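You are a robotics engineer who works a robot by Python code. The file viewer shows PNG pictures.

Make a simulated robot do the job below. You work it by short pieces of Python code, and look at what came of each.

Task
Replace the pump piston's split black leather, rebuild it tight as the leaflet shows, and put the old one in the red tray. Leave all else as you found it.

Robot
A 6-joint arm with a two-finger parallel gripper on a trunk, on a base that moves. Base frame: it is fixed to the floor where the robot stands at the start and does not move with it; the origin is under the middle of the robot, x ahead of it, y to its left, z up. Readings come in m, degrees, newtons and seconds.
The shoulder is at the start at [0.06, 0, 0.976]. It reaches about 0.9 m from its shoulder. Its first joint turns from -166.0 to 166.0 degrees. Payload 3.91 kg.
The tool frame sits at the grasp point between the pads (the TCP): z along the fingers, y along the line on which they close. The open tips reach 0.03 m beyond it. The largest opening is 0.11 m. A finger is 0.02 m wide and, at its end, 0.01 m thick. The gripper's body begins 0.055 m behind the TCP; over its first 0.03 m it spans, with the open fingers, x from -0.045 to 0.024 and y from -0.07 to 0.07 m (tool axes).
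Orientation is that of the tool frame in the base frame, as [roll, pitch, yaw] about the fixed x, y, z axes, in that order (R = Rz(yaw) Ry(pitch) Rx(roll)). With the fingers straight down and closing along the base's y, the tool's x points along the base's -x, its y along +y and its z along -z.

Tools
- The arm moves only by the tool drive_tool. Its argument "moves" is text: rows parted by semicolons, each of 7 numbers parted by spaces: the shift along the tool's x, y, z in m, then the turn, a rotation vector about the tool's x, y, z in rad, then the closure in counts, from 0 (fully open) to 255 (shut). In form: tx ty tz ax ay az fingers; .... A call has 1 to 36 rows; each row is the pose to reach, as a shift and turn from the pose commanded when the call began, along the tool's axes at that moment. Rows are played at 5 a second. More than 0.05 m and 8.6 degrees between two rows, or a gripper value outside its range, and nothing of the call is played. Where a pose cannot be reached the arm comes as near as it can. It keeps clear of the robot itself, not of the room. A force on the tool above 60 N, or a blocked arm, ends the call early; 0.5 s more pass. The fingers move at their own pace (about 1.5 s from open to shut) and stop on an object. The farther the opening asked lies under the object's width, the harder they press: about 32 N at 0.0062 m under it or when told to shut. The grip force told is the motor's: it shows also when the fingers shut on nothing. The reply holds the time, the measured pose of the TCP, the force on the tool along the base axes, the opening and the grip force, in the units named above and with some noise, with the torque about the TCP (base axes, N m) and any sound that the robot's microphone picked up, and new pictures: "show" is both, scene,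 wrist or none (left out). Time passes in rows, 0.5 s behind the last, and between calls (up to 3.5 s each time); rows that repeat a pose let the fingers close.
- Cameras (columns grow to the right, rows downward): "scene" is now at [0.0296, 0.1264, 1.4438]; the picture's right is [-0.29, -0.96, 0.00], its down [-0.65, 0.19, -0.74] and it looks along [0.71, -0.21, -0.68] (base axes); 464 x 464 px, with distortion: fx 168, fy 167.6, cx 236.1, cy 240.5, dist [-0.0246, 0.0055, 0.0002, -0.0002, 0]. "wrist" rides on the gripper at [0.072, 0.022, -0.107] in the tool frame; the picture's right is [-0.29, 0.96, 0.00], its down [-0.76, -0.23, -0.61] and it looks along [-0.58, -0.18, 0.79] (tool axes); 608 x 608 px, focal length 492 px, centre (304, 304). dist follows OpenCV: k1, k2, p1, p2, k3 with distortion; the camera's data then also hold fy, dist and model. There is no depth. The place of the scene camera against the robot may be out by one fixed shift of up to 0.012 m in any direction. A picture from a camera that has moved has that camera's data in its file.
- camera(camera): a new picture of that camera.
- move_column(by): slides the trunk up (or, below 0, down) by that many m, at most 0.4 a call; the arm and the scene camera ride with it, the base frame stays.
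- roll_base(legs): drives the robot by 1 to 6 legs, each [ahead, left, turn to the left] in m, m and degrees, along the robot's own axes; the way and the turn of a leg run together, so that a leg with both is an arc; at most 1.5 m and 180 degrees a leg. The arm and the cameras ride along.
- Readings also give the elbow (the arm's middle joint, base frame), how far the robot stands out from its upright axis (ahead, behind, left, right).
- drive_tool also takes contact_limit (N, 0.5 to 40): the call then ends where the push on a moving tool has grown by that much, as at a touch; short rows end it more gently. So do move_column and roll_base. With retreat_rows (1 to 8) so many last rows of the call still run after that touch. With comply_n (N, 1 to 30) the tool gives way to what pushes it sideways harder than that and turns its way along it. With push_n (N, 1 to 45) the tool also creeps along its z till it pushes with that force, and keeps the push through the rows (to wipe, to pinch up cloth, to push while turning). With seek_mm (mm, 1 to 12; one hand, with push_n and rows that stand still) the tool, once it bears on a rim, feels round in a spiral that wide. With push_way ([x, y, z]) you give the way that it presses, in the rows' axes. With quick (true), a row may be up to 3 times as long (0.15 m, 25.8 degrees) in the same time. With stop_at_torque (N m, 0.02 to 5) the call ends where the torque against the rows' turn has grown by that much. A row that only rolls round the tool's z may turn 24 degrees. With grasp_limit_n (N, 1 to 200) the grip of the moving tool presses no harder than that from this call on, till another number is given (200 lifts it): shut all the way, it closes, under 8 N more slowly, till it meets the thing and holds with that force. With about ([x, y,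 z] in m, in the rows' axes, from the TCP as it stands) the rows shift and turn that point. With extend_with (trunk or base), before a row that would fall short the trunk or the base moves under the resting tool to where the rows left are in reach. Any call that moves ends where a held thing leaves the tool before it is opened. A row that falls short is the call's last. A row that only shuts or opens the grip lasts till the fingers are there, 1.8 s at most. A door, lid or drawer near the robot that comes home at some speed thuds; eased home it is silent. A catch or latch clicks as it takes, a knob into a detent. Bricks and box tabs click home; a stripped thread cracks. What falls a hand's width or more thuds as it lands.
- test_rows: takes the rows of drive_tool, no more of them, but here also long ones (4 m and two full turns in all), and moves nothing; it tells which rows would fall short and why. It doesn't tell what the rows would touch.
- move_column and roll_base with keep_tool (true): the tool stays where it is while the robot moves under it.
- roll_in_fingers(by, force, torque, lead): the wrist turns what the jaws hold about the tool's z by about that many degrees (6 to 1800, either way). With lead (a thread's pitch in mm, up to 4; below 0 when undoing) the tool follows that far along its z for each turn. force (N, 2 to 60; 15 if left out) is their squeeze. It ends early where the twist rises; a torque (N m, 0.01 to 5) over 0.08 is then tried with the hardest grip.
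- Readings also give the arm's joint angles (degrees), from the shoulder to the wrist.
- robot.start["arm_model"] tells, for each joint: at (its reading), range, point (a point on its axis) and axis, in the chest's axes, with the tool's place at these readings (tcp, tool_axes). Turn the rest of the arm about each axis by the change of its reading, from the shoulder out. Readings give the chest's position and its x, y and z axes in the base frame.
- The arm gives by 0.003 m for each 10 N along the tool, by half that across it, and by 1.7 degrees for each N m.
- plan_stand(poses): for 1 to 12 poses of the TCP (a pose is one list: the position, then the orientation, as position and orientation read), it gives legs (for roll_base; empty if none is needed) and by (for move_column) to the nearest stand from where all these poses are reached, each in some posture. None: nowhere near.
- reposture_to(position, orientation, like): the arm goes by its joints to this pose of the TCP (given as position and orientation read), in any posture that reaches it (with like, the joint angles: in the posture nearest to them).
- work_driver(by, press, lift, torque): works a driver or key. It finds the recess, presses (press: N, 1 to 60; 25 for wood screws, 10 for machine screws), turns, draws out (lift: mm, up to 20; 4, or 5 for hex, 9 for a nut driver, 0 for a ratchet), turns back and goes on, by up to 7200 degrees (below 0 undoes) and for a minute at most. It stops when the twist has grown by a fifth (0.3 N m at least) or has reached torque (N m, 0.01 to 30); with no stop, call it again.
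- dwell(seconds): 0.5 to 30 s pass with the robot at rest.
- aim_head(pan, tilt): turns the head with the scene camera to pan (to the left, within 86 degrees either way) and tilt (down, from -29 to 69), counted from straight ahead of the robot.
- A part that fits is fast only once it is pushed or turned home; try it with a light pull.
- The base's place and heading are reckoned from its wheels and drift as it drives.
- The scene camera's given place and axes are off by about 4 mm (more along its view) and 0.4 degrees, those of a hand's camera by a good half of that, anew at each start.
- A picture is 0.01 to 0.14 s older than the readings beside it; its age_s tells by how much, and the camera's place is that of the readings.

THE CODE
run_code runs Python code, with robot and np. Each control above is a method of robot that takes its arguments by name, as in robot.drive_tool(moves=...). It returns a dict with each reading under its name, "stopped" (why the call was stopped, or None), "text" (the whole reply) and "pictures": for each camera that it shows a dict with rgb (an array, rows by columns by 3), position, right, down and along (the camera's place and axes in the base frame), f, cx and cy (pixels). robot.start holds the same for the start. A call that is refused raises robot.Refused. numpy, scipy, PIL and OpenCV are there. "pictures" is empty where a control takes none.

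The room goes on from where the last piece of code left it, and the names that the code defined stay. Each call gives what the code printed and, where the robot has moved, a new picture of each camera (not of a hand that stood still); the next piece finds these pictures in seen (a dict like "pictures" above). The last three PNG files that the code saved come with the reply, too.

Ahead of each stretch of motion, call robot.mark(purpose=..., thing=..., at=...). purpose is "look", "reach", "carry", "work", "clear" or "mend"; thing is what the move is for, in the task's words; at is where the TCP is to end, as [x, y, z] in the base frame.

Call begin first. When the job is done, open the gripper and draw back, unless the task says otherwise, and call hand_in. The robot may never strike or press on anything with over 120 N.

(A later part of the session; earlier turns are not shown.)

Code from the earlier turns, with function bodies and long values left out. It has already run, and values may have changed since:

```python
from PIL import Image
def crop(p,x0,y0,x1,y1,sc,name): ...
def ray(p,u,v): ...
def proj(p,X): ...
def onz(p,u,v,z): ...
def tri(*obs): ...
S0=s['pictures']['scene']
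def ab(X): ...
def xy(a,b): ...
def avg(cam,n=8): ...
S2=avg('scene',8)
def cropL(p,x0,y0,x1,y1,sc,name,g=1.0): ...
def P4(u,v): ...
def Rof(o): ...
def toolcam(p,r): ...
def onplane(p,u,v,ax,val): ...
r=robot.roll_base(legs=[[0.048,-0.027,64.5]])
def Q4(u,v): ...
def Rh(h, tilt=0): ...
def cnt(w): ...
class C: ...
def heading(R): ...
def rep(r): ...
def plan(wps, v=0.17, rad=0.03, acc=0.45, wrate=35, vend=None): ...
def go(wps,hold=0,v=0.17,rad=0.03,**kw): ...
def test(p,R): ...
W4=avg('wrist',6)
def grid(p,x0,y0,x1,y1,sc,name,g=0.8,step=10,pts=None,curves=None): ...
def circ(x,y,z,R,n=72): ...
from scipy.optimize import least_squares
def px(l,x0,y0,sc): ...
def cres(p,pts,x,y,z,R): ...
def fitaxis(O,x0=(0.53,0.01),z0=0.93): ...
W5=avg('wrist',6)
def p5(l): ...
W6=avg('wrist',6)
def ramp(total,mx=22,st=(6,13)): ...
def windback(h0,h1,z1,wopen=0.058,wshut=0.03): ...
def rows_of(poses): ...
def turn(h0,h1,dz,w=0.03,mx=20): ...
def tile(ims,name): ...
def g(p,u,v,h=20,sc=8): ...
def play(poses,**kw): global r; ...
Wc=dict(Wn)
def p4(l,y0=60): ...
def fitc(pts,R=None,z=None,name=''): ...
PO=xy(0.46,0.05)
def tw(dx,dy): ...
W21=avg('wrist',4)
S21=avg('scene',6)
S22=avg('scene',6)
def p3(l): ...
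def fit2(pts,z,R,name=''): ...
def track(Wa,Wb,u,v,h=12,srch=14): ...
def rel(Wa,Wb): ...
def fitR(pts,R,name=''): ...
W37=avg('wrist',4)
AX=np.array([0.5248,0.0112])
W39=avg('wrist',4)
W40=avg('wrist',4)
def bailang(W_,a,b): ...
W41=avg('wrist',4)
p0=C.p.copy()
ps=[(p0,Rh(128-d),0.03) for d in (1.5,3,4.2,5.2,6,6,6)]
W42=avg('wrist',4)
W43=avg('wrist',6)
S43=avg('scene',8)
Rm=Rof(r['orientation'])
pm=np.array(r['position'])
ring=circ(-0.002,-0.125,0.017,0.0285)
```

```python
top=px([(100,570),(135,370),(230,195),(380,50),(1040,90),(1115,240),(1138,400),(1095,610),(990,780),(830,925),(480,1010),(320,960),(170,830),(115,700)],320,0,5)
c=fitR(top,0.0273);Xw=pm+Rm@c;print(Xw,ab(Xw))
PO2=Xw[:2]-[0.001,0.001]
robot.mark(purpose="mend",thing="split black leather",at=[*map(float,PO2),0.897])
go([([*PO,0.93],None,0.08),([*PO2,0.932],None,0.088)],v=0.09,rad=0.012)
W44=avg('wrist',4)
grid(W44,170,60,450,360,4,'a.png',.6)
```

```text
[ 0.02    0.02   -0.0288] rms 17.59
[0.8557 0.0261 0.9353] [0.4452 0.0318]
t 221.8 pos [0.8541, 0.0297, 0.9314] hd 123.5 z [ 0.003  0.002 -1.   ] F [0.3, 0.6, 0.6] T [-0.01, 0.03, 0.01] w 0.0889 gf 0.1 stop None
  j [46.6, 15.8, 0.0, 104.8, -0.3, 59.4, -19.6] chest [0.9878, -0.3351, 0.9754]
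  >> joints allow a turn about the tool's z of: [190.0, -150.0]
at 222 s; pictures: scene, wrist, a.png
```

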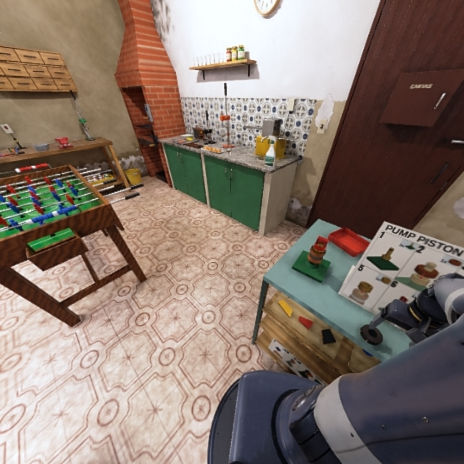

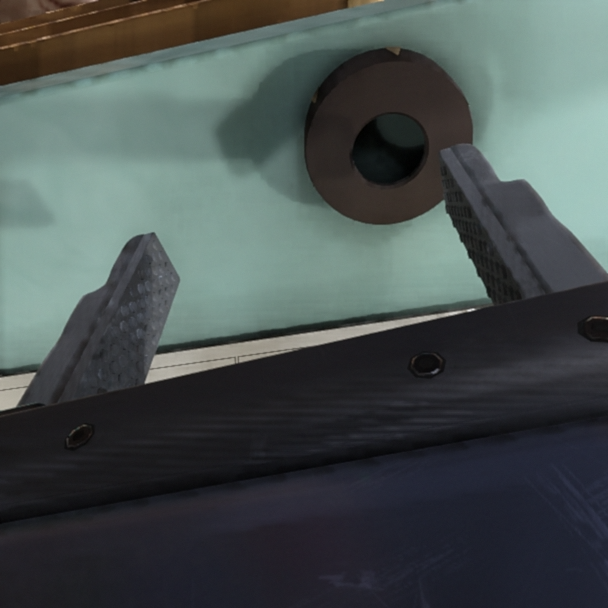

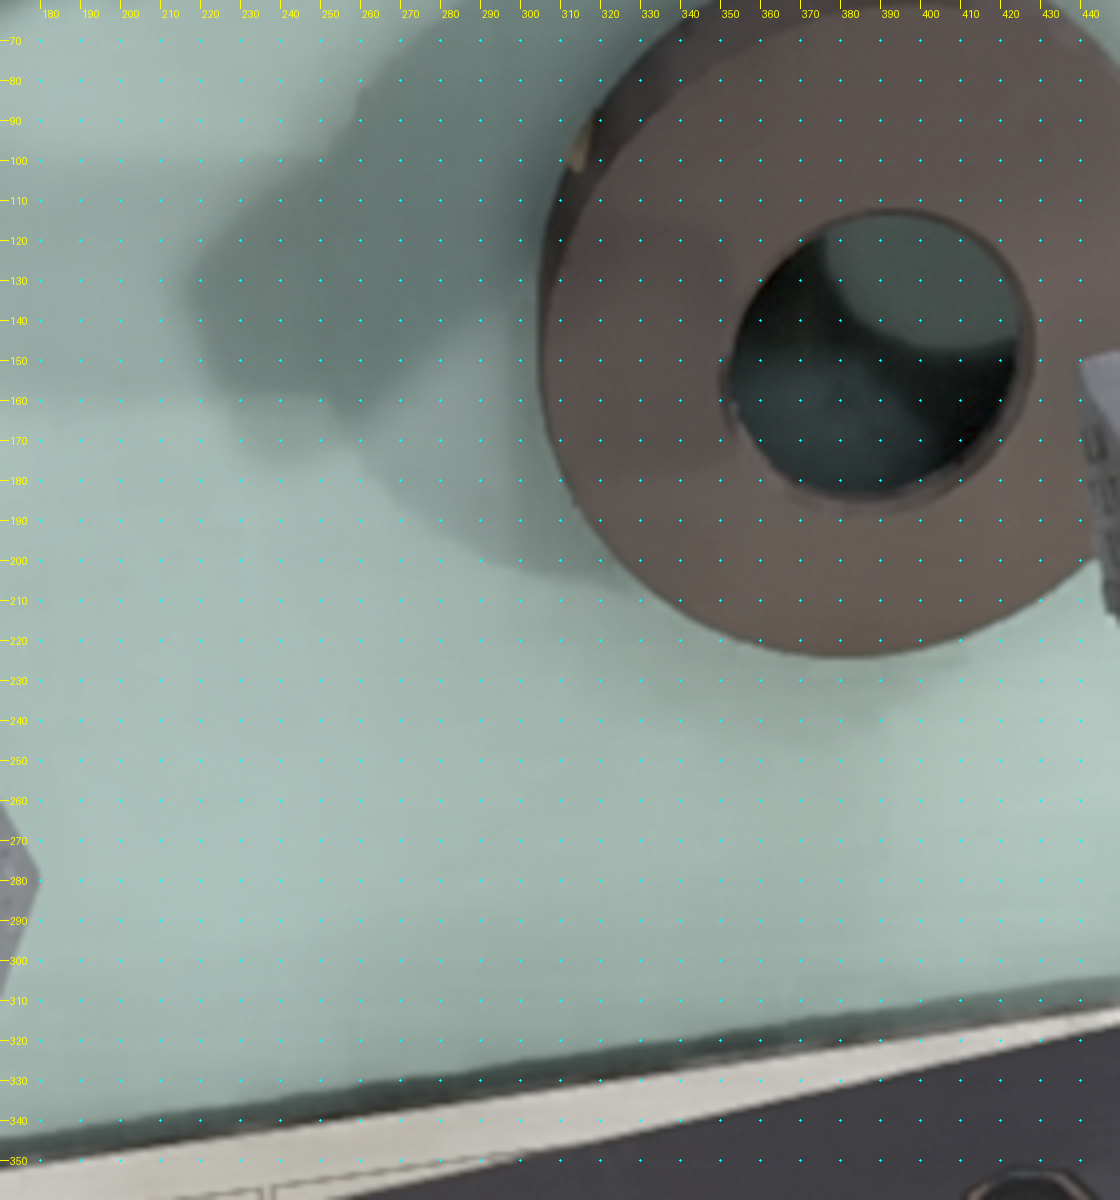

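```python
top2=p4([(542,360),(565,230),(630,120),(720,50),(560,470),(620,565),(720,632),(845,658),(970,637),(1080,570)])
so=least_squares(lambda q:1000*np.array(cres(Wc,top2,q[0],q[1],0.054,q[2])),[0.0,0.03,0.027],x_scale=.01);c2=so.x;print(c2,np.sqrt(np.mean(so.fun**2)))
PO3=PO2+tw(c2[0],c2[1]);print(PO3,ab(PO3))
so=least_squares(lambda q:1000*np.array(cres(Wc,top,q[0],q[1],0.0295,q[2])),[0.02,0.05,0.027],x_scale=.01);print(so.x,pm+Rm@[*so.x[:2],0.0295])
# tray: start picture mapped through the green plate, and the wrist pictures
src=np.array([[0.4849,-0.0903],[0.4155,0.0112],[0.5164,0.0811]]);ctr0=(src[0]+src[2])/2
ang0=np.degrees(np.arctan2(*(src[2]-src[1])[::-1]));th=np.radians(33-ang0);R2=np.array([[np.cos(th),-np.sin(th)],[np.sin(th),np.cos(th)]])
T=np.array([onz(S0,70+u/4,160+v/4,.892)[:2] for u,v in[(316,470),(443,428),(487,545),(338,605)]]);Tn=(T-ctr0)@R2.T+AX;print(Tn,Tn.mean(0),ab(Tn.mean(0)))
print('scene',[onz(S43,290+u/12,215+v/12,z) for u,v,z in[(465,235,.892),(655,140,.892),(770,505,.861),(790,470,.892)]])
print('wrist',tri((W4,197,351),(W6,46,350)),onz(W4,207,325,.861),onz(W6,65,321,.861),onz(W37,50,319,.861))
print('leaf tl',tri((S43,290+1130/12,215+70/12),(S2,*P4(335,323))),ab(onz(S43,290+1130/12,215+70/12,1.115)))
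```

```text
[0.0045 0.0327 0.0279] 0.1360168304945344
[0.8297 0.0035] [0.4114 0.0252]
[0.0211 0.0468 0.0273] [0.8328 0.0099 0.8776]
[[0.5315 0.3602]
 [0.546  0.2363]
 [0.398  0.2103]
 [0.3813 0.3365]] [0.4642 0.2858] [0.236  0.4524]
scene [array([0.4152, 0.2078, 0.892 ]), array([0.3903, 0.3404, 0.892 ]), array([0.564, 0.24 , 0.861]), array([0.5695, 0.2248, 0.892 ])]
wrist (array([0.5539, 0.237 , 0.8914]), [0.0018, 0.0018]) [0.5526 0.2345 0.861 ] [0.5513 0.2351 0.861 ] [0.5516 0.2395 0.861 ]
leaf tl (array([0.6276, 0.1071, 1.1489]), [0.007, 0.007]) [0.3036 0.2835]
at 222 s; pictures: none, as the robot has not moved
```

```python
RT=Rh(106,13)
PT=np.array([0.8305,0.005,0.8715])-RT[:,2]*0.024;print(PT)
robot.mark(purpose="mend",thing="split black leather",at=[*map(float,PT)])
go([([PT[0],PT[1],0.93],RT,0.088),(PT,None,0.088,0.06)],v=0.09,rad=0.012)
W45=avg('wrist',3)
grid(W45,150,60,470,360,3,'a.png',.6)
```

```text
[ 0.832  -0.0002  0.8949]
t 223.6 pos [0.8323, 0.0037, 0.8955] hd 106.6 z [-0.061  0.22  -0.974] F [-0.2, -0.1, -0.4] T [-0.01, 0.03, 0.01] w 0.0889 gf 0.1 stop None
  j [41.3, 11.8, 0.0, 119.2, -1.2, 35.9, 3.4] chest [0.9878, -0.3352, 0.9754]
  >> joints allow a turn about the tool's z of: [170.0, -170.0]
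at 224 s; pictures: scene, wrist, a.png
```

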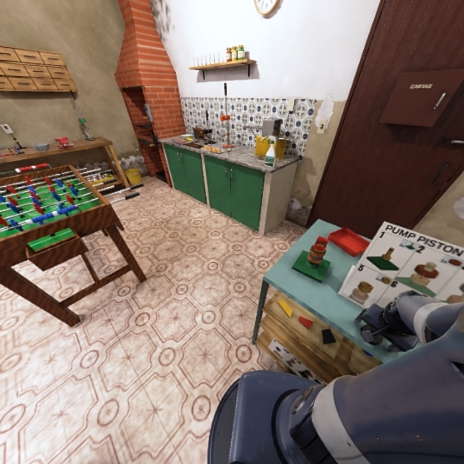

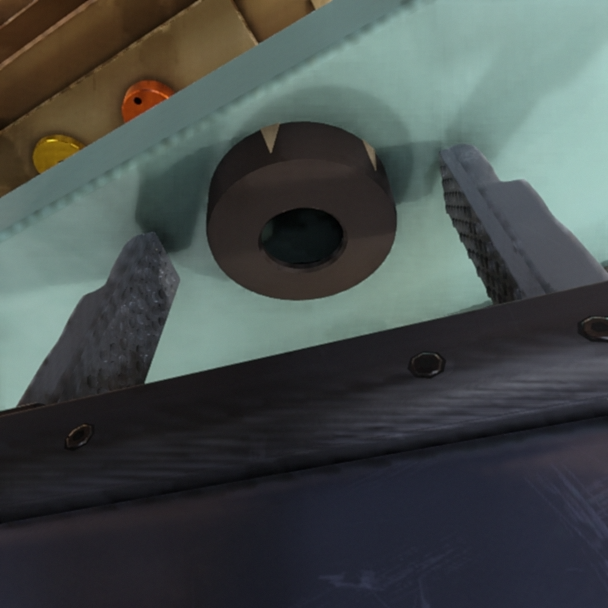

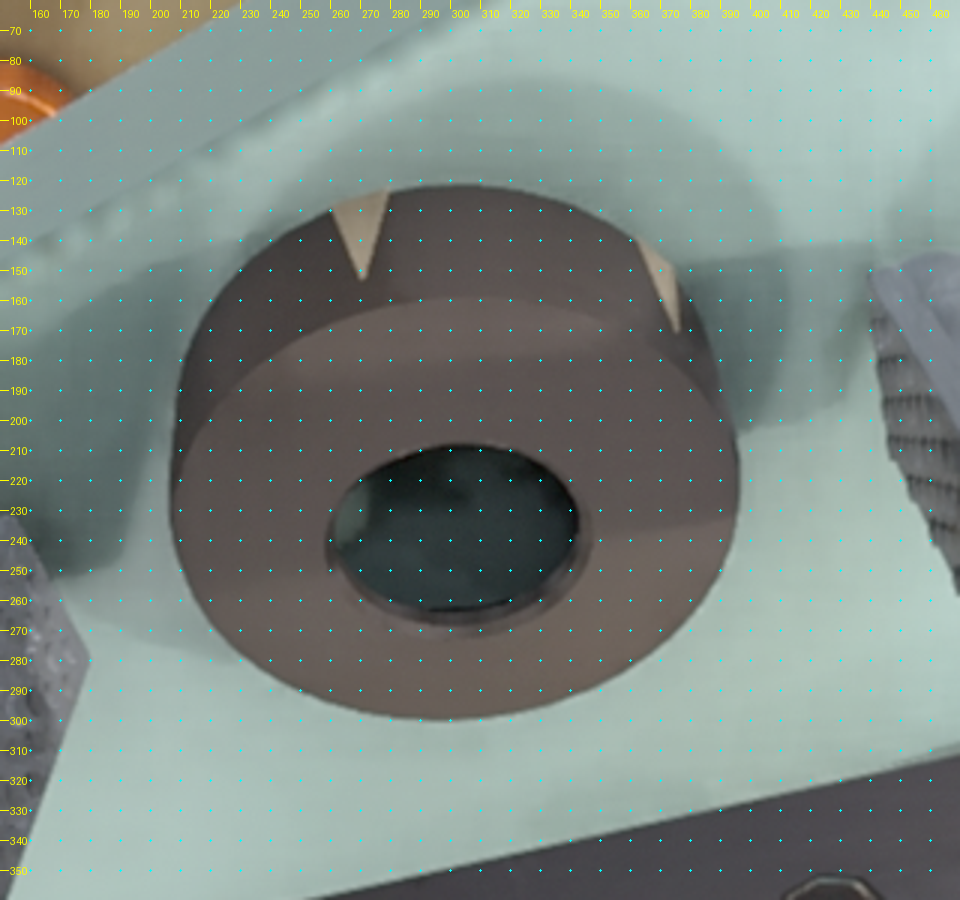

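```python
play([(C.p,C.R,0.044)])
assert 0.054<r['width']<0.059
robot.mark(purpose="carry",thing="split black leather to the red tray",at=[0.465,0.26,0.9])
r=robot.move_column(by=0.14);rep(r)
assert not r['stopped'] and r['width']>0.05
r=robot.roll_base(legs=[[0.128,0.191,0]]);rep(r);print(r['robot x, y, heading'],ab(r['robot x, y, heading']),ab(r['position']))
C.p=np.array(r['position']);C.R=Rof(r['orientation'])
S46=avg('scene',6);W46=avg('wrist',3)
grid(S46,320,220,464,340,8,'a.png',.7)
```

```text
t 224.5 pos [0.832, 0.0037, 0.8952] hd 106.6 z [-0.061  0.22  -0.974] F [0.4, -0.7, 1.1] T [0.01, 0.01, 0.0] w 0.0572 gf 32.0 stop None
  j [41.3, 11.8, 0.0, 119.2, -1.3, 35.8, 3.5] chest [0.9878, -0.3353, 0.9754]
  >> mean force: [0.25, 0.36, 0.15]
  >> joints allow a turn about the tool's z of: [170.0, -170.0]
t 226.8 pos [0.8315, 0.0031, 1.0343] hd 106.6 z [-0.061  0.22  -0.974] F [-0.1, -0.4, -0.1] T [-0.01, 0.0, 0.01] w 0.0572 gf 32.0 stop None
  j [41.3, 11.9, 0.0, 119.2, -1.3, 35.7, 3.4] chest [0.9889, -0.3361, 1.1156]
t 228.7 pos [0.6253, -0.0991, 1.0357] hd 106.6 z [-0.061  0.22  -0.974] F [-0.6, 0.7, 0.2] T [0.0, -0.01, 0.03] w 0.0572 gf 32.2 stop None
  j [41.3, 11.9, 0.0, 119.2, -1.2, 35.8, 3.4] chest [0.7818, -0.4384, 1.1166]
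[0.7849, -0.4367, 150.4] [ 0.1525 -0.3337] [0.1831 0.0385]
at 229 s; pictures: scene, wrist, a.png
```

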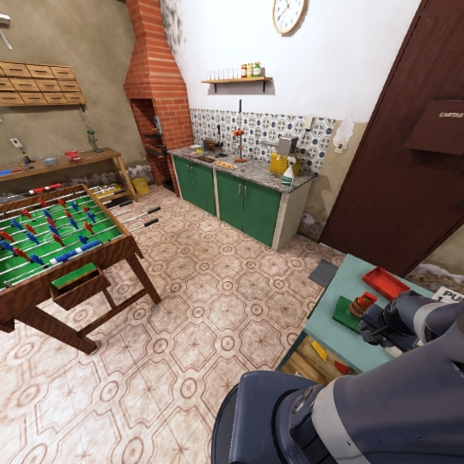

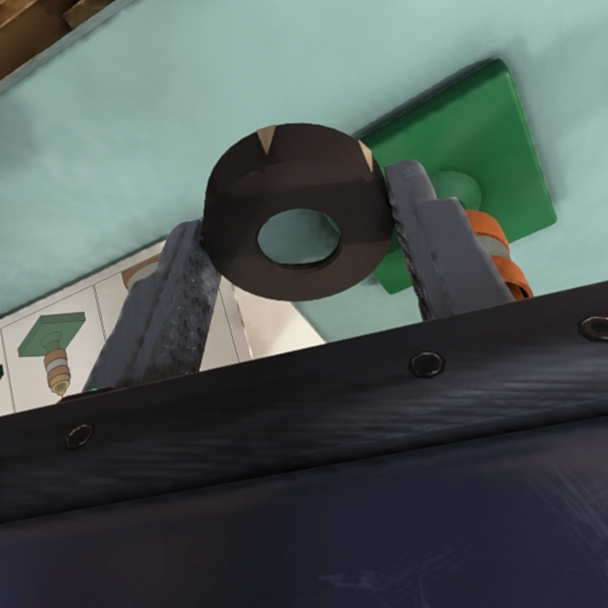

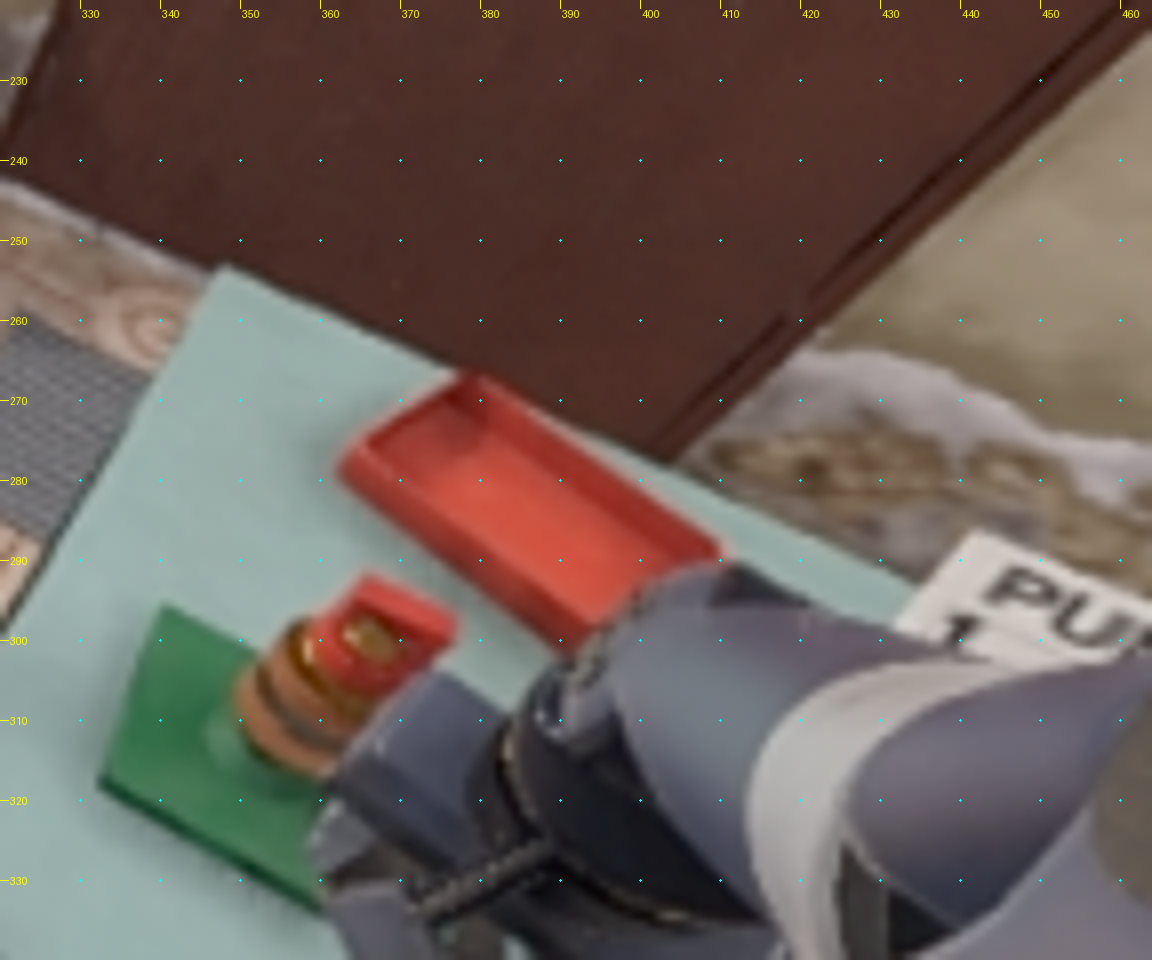

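```python
def wcam(r_):
    R=Rof(r_['orientation']);q=dict(Wc);q['position']=np.array(r_['position'])+R@Wc['position']
    for k in('right','down','along'):q[k]=R@Wc[k]
    return q
Wq=wcam(r)
fl=onz(Wq,504,68,.871);bl=onz(Wq,555,219,.871);br=onz(Wq,390,293,.871);ctr=(fl+br)/2;print(fl,bl,br,ctr,ab(ctr),np.degrees(np.arctan2(*(br-bl)[1::-1])))
print('stand edge',ab(onz(Wq,326,342,.862)),ab(onz(Wq,291,302,.862)))
print([ab(onz(S46,320+u/8,220+v/8,z)) for u,v,z in[(345,445,.892),(475,368,.892),(728,550,.892),(972,528,1.115),(413,602,1.025)]])
D=xy(0.222,0.428)
ps=plan([([*xy(0.17,0.07),1.095],None,None),([*xy(0.165,0.31),1.095],None,None),([*xy(0.195,0.405),1.04],None,None),([*D,0.965],Rh(104,13),None,0.12)],v=0.17,rad=0.05)
print(len(ps),robot.test_rows(moves=rows_of(ps))['text']);test([*D,0.895],Rh(104,13))
```

```text
[ 0.5086 -0.075   0.871 ] [0.4387 0.0306 0.871 ] [0.5444 0.1017 0.871 ] [0.5265 0.0133 0.871 ] [0.1538 0.1853] 33.92399686826601
stand edge [0.2925 0.2948] [0.2899 0.2277]
[array([0.151 , 0.4103]), array([0.2055, 0.5378]), array([0.3451, 0.4736]), array([0.3076, 0.274 ]), array([0.1633, 0.1776])]
18 every row is in reach
every row is in reach
at 229 s; pictures: scene, wrist
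```

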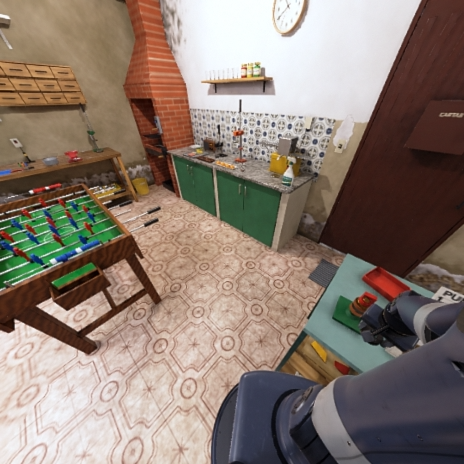

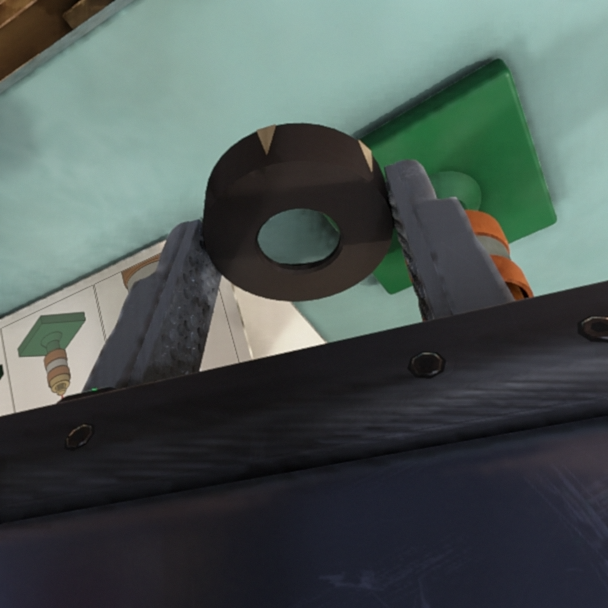

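```python
robot.mark(purpose="carry",thing="split black leather to the red tray",at=[*map(float,D),0.899])
play(ps)
W47=avg('wrist',4);S47=avg('scene',4);r47=r
grid(W47,0,0,608,440,2,'a.png',.7,step=20)
cropL(S47,320,200,464,340,7,'b.png',.7)
```

```text
t 233.3 pos [0.4653, 0.2568, 0.9646] hd 103.9 z [-0.056  0.213 -0.976] F [-0.1, 0.3, -0.9] T [0.0, 0.0, -0.01] w 0.0572 gf 32.2 stop None
  j [38.2, 74.2, 0.0, 24.1, -1.7, 69.0, 8.6] chest [0.7817, -0.4363, 1.116]
  >> joints allow a turn about the tool's z of: [160.0, -180.0]
at 233 s; pictures: scene, wrist, a.png, b.png
```

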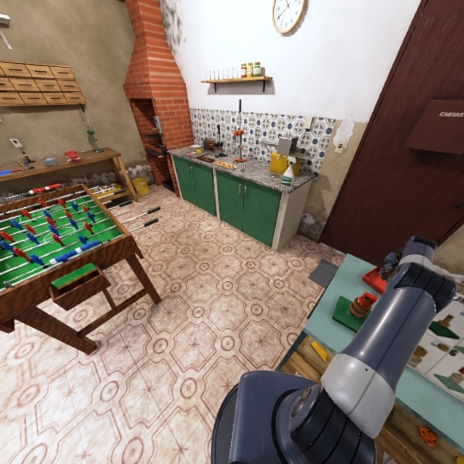

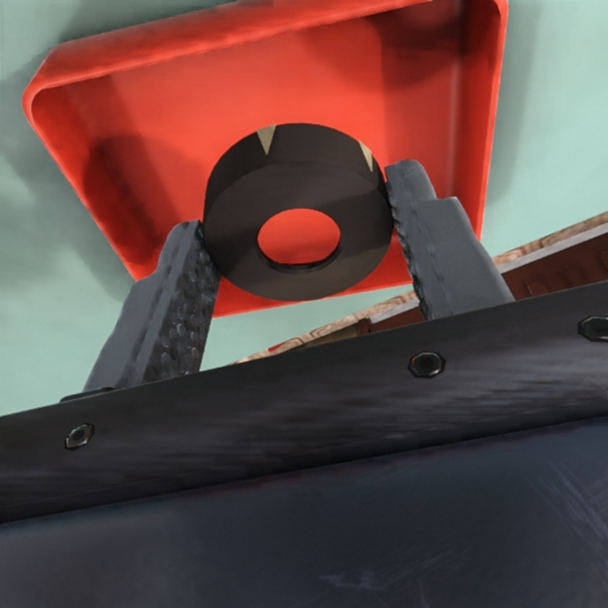

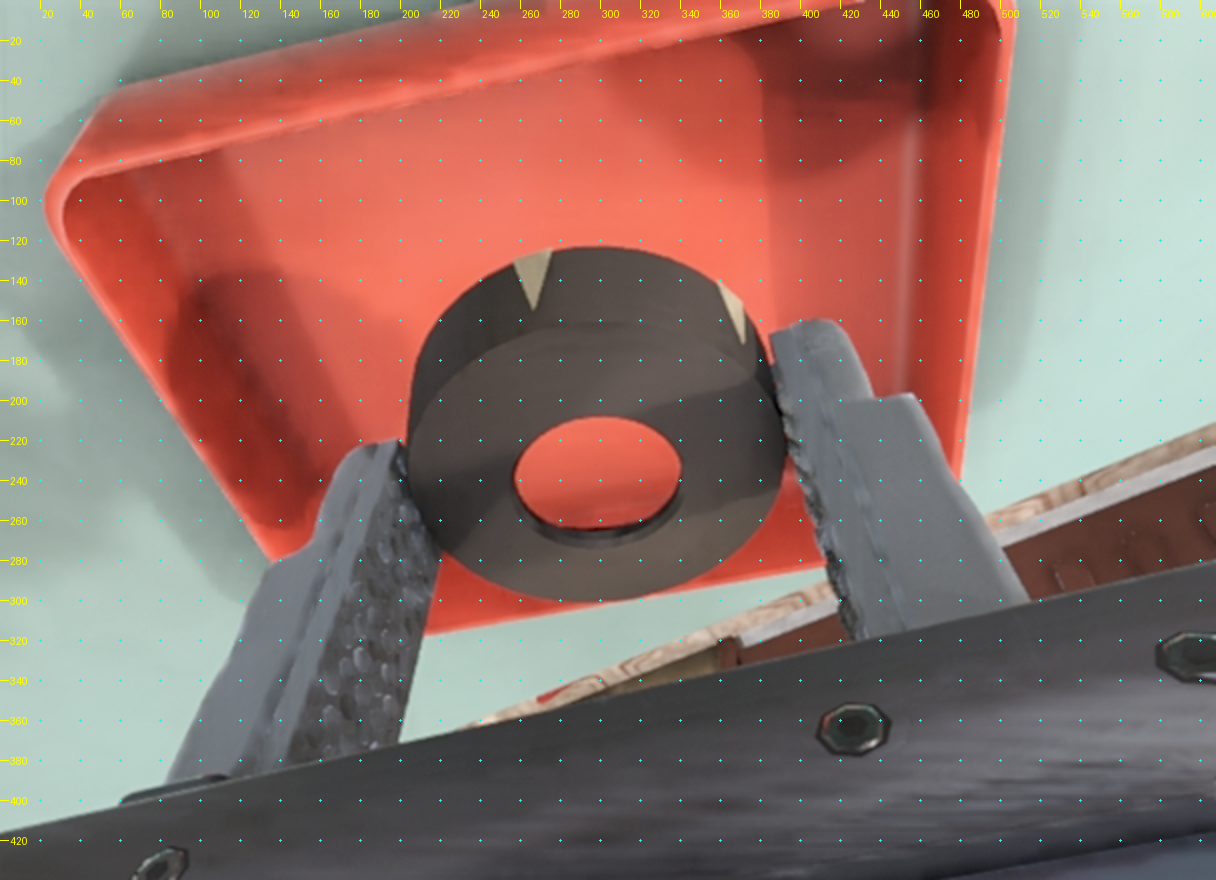

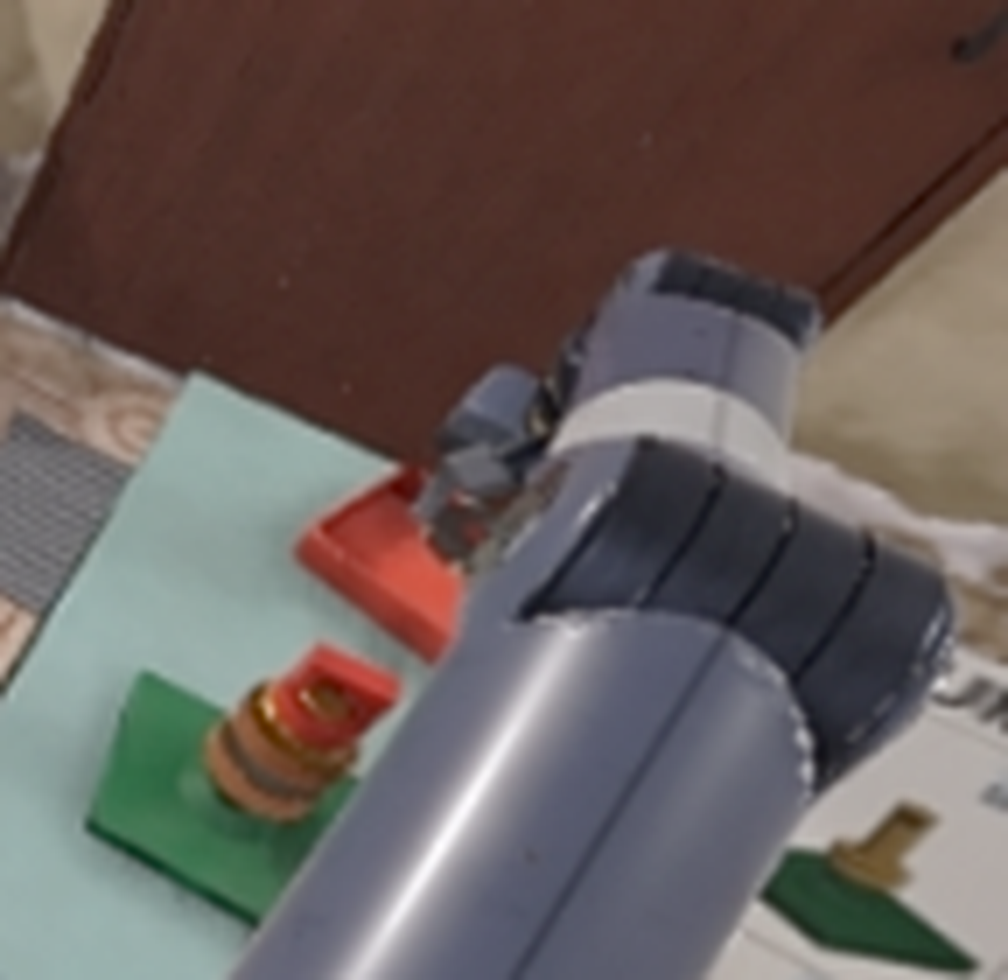

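```python
Wq=wcam(r47);Lc=(np.array(r47['position'])+Rof(r47['orientation'])[:,2]*0.024)[:2]
for n,a,b in[('near',(50,87),(380,12)),('right',(33,115),(120,255)),('left',(499,20),(476,220)),('far',(215,315),(405,282))]:
    A_,B_=onz(Wq,*a,.891)[:2],onz(Wq,*b,.891)[:2];d=(B_-A_)/np.linalg.norm(B_-A_)
    print(n,'%.4f'%abs(d[0]*(Lc-A_)[1]-d[1]*(Lc-A_)[0]),np.degrees(np.arctan2(d[1],d[0])))
el=np.array(r47['elbow']);wr=np.array(r47['position'])-0.205*Rof(r47['orientation'])[:,2];print(ab(el),el[2],ab(wr),wr[2])
```

```text
near 0.0361 -171.99102932920317
right 0.0840 96.45927801485735
left 0.0720 97.65856099895942
far 0.0891 -171.88670262726833
[0.1692 0.0595] 1.2443 [0.2107 0.3832] 1.1645833631343934
at 233 s; pictures: none, as the robot has not moved
```

```python
D2=D+0.014*np.array([np.cos(np.radians(104)),np.sin(np.radians(104))])
go([([*D2,0.935],None,None),([*D2,0.909],None,None)],v=0.08,rad=0.015)
if not r['stopped'] and np.linalg.norm(r['ft_force'])<3:
    play([([*D2,z],C.R,0.044) for z in np.arange(0.906,0.888,-0.002)],contact_limit=3)
print(C.p)
```

```text
t 234.8 pos [0.4617, 0.2715, 0.9082] hd 103.9 z [-0.056  0.213 -0.976] F [-0.3, -0.4, 0.4] T [0.01, 0.04, -0.04] w 0.0572 gf 31.2 stop None
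  j [38.4, 82.6, 0.0, 16.5, -1.7, 68.2, 8.4] chest [0.7817, -0.4362, 1.116]
  >> joints allow a turn about the tool's z of: [160.0, -180.0]
t 236.6 pos [0.461, 0.2714, 0.9004] hd 103.9 z [-0.055  0.213 -0.976] F [-0.2, -0.7, 1.0] T [-0.01, 0.0, 0.01] w 0.0572 gf 32.1 stop stopped in row 7: the force on the tool changed by as much as was asked; the commanded pose now lies on the row's line, as far along as the tool got
  j [38.3, 83.3, 0.0, 16.6, -1.8, 67.4, 8.5] chest [0.7817, -0.4363, 1.116]
  >> joints allow a turn about the tool's z of: [160.0, -180.0]
  >> stopped in row 7: the force on the tool changed by as much as was asked; the commanded pose now lies on the row's line, as far along as the tool got
[0.4609 0.2712 0.9004]
at 237 s; pictures: scene, wrist
```

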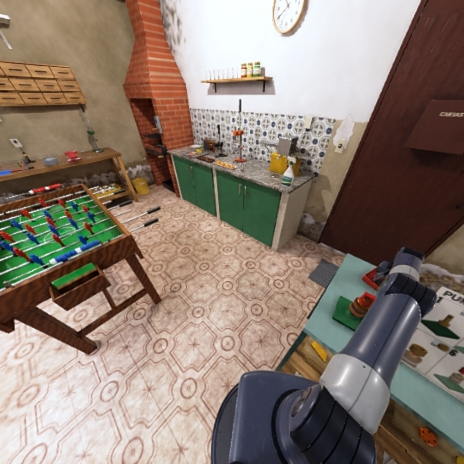

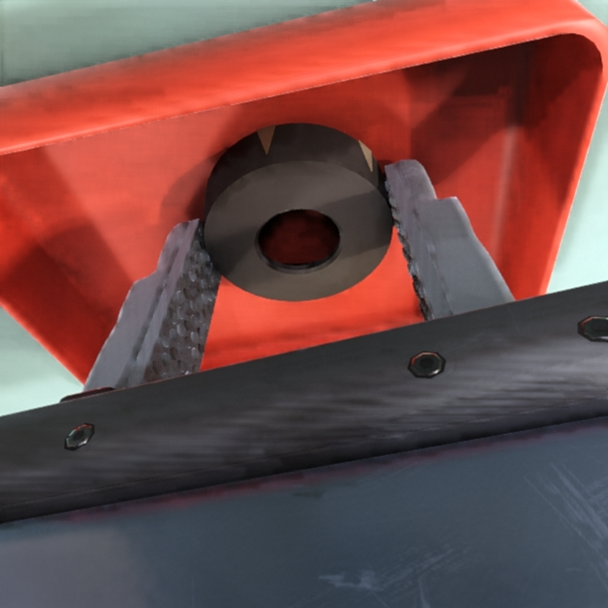

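```python
E=xy(0.17,0.12)
robot.mark(purpose="clear",thing="split black leather in the red tray",at=[*map(float,E),1.19])
play([(C.p,C.R,0.072)])
go([([*D2,0.95],None,0.074,0.12),([*xy(0.195,0.41),1.05],None,0.11),([*xy(0.165,0.32),1.14],None,0.11),([*E,1.19],None,0.11)],v=0.18,rad=0.05)
W48=avg('wrist',5);S48=avg('scene',8)
cropL(W48,0,0,608,440,2,'a.png',.8)
tile([Image.fromarray(x['rgb'][230:380,300:464]).resize((820,750),Image.LANCZOS) for x in(S46,S48)],'b.png')
```

```text
t 237.1 pos [0.4606, 0.2715, 0.9002] hd 103.9 z [-0.055  0.213 -0.976] F [-0.1, -0.6, -1.1] T [0.01, 0.02, -0.01] w 0.0723 gf 0.1 stop None
  j [38.4, 83.6, 0.0, 16.1, -1.8, 67.7, 8.5] chest [0.7817, -0.4362, 1.116]
  >> mean force: [-0.13, -0.43, 0.09]
  >> joints allow a turn about the tool's z of: [160.0, -180.0]
t 241.7 pos [0.5746, -0.0356, 1.1903] hd 104.0 z [-0.058  0.217 -0.974] F [0.6, 0.0, 0.7] T [0.01, -0.03, -0.02] w 0.1097 gf 0.1 stop None
  j [36.6, 10.0, 0.0, 90.3, -2.3, 66.9, 10.4] chest [0.7812, -0.4364, 1.115]
  >> joints allow a turn about the tool's z of: [160.0, -180.0]
at 242 s; pictures: scene, wrist, a.png, b.png
```

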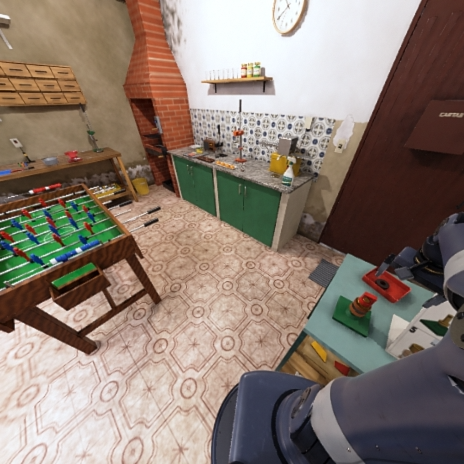

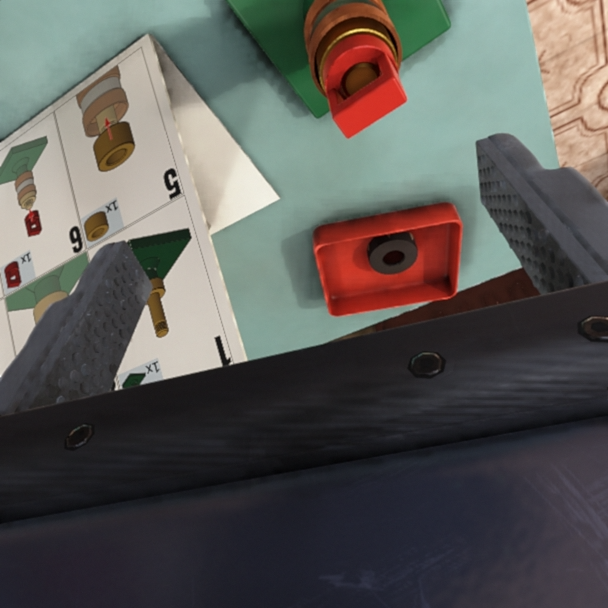

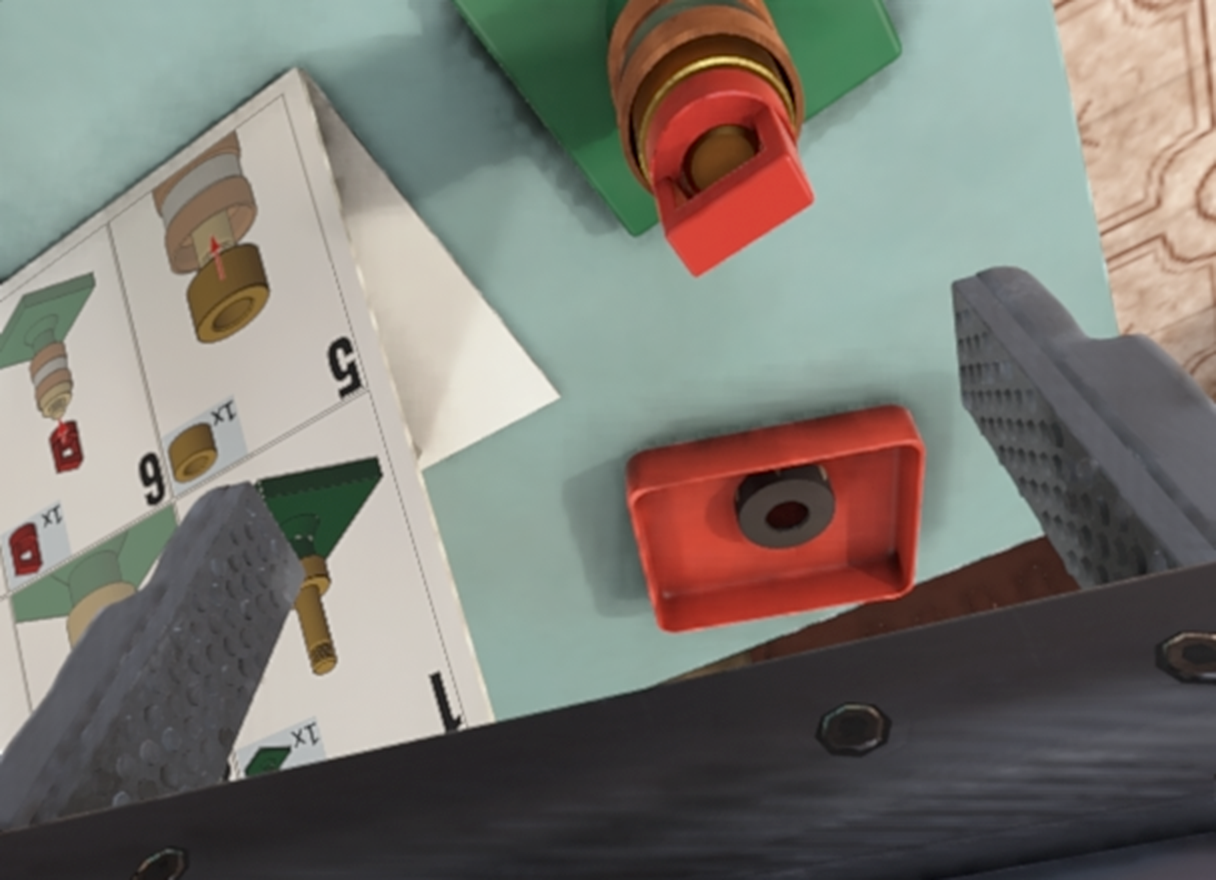

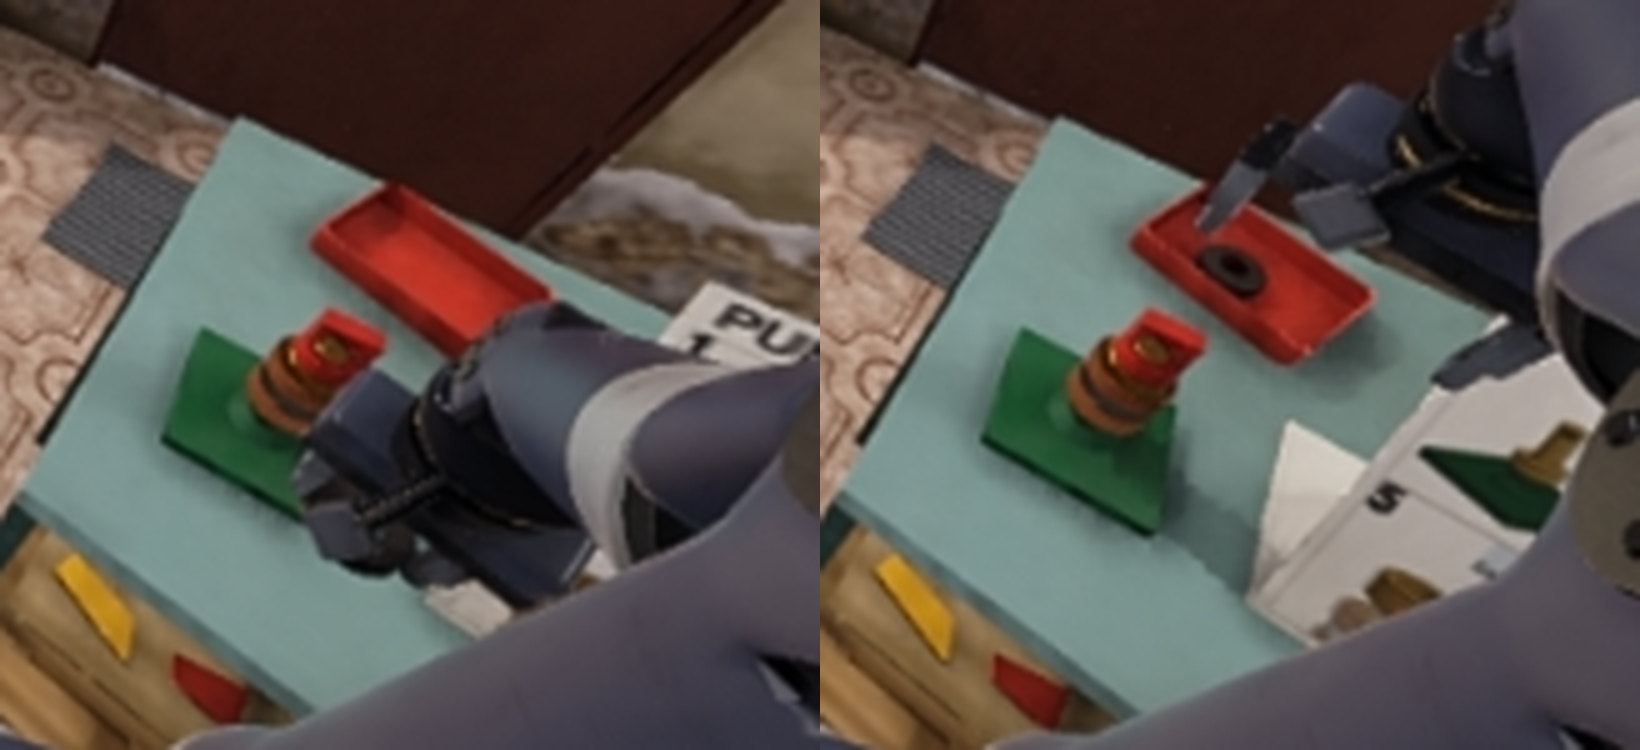

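Request:
hand_in()

```text
Handed in.
```

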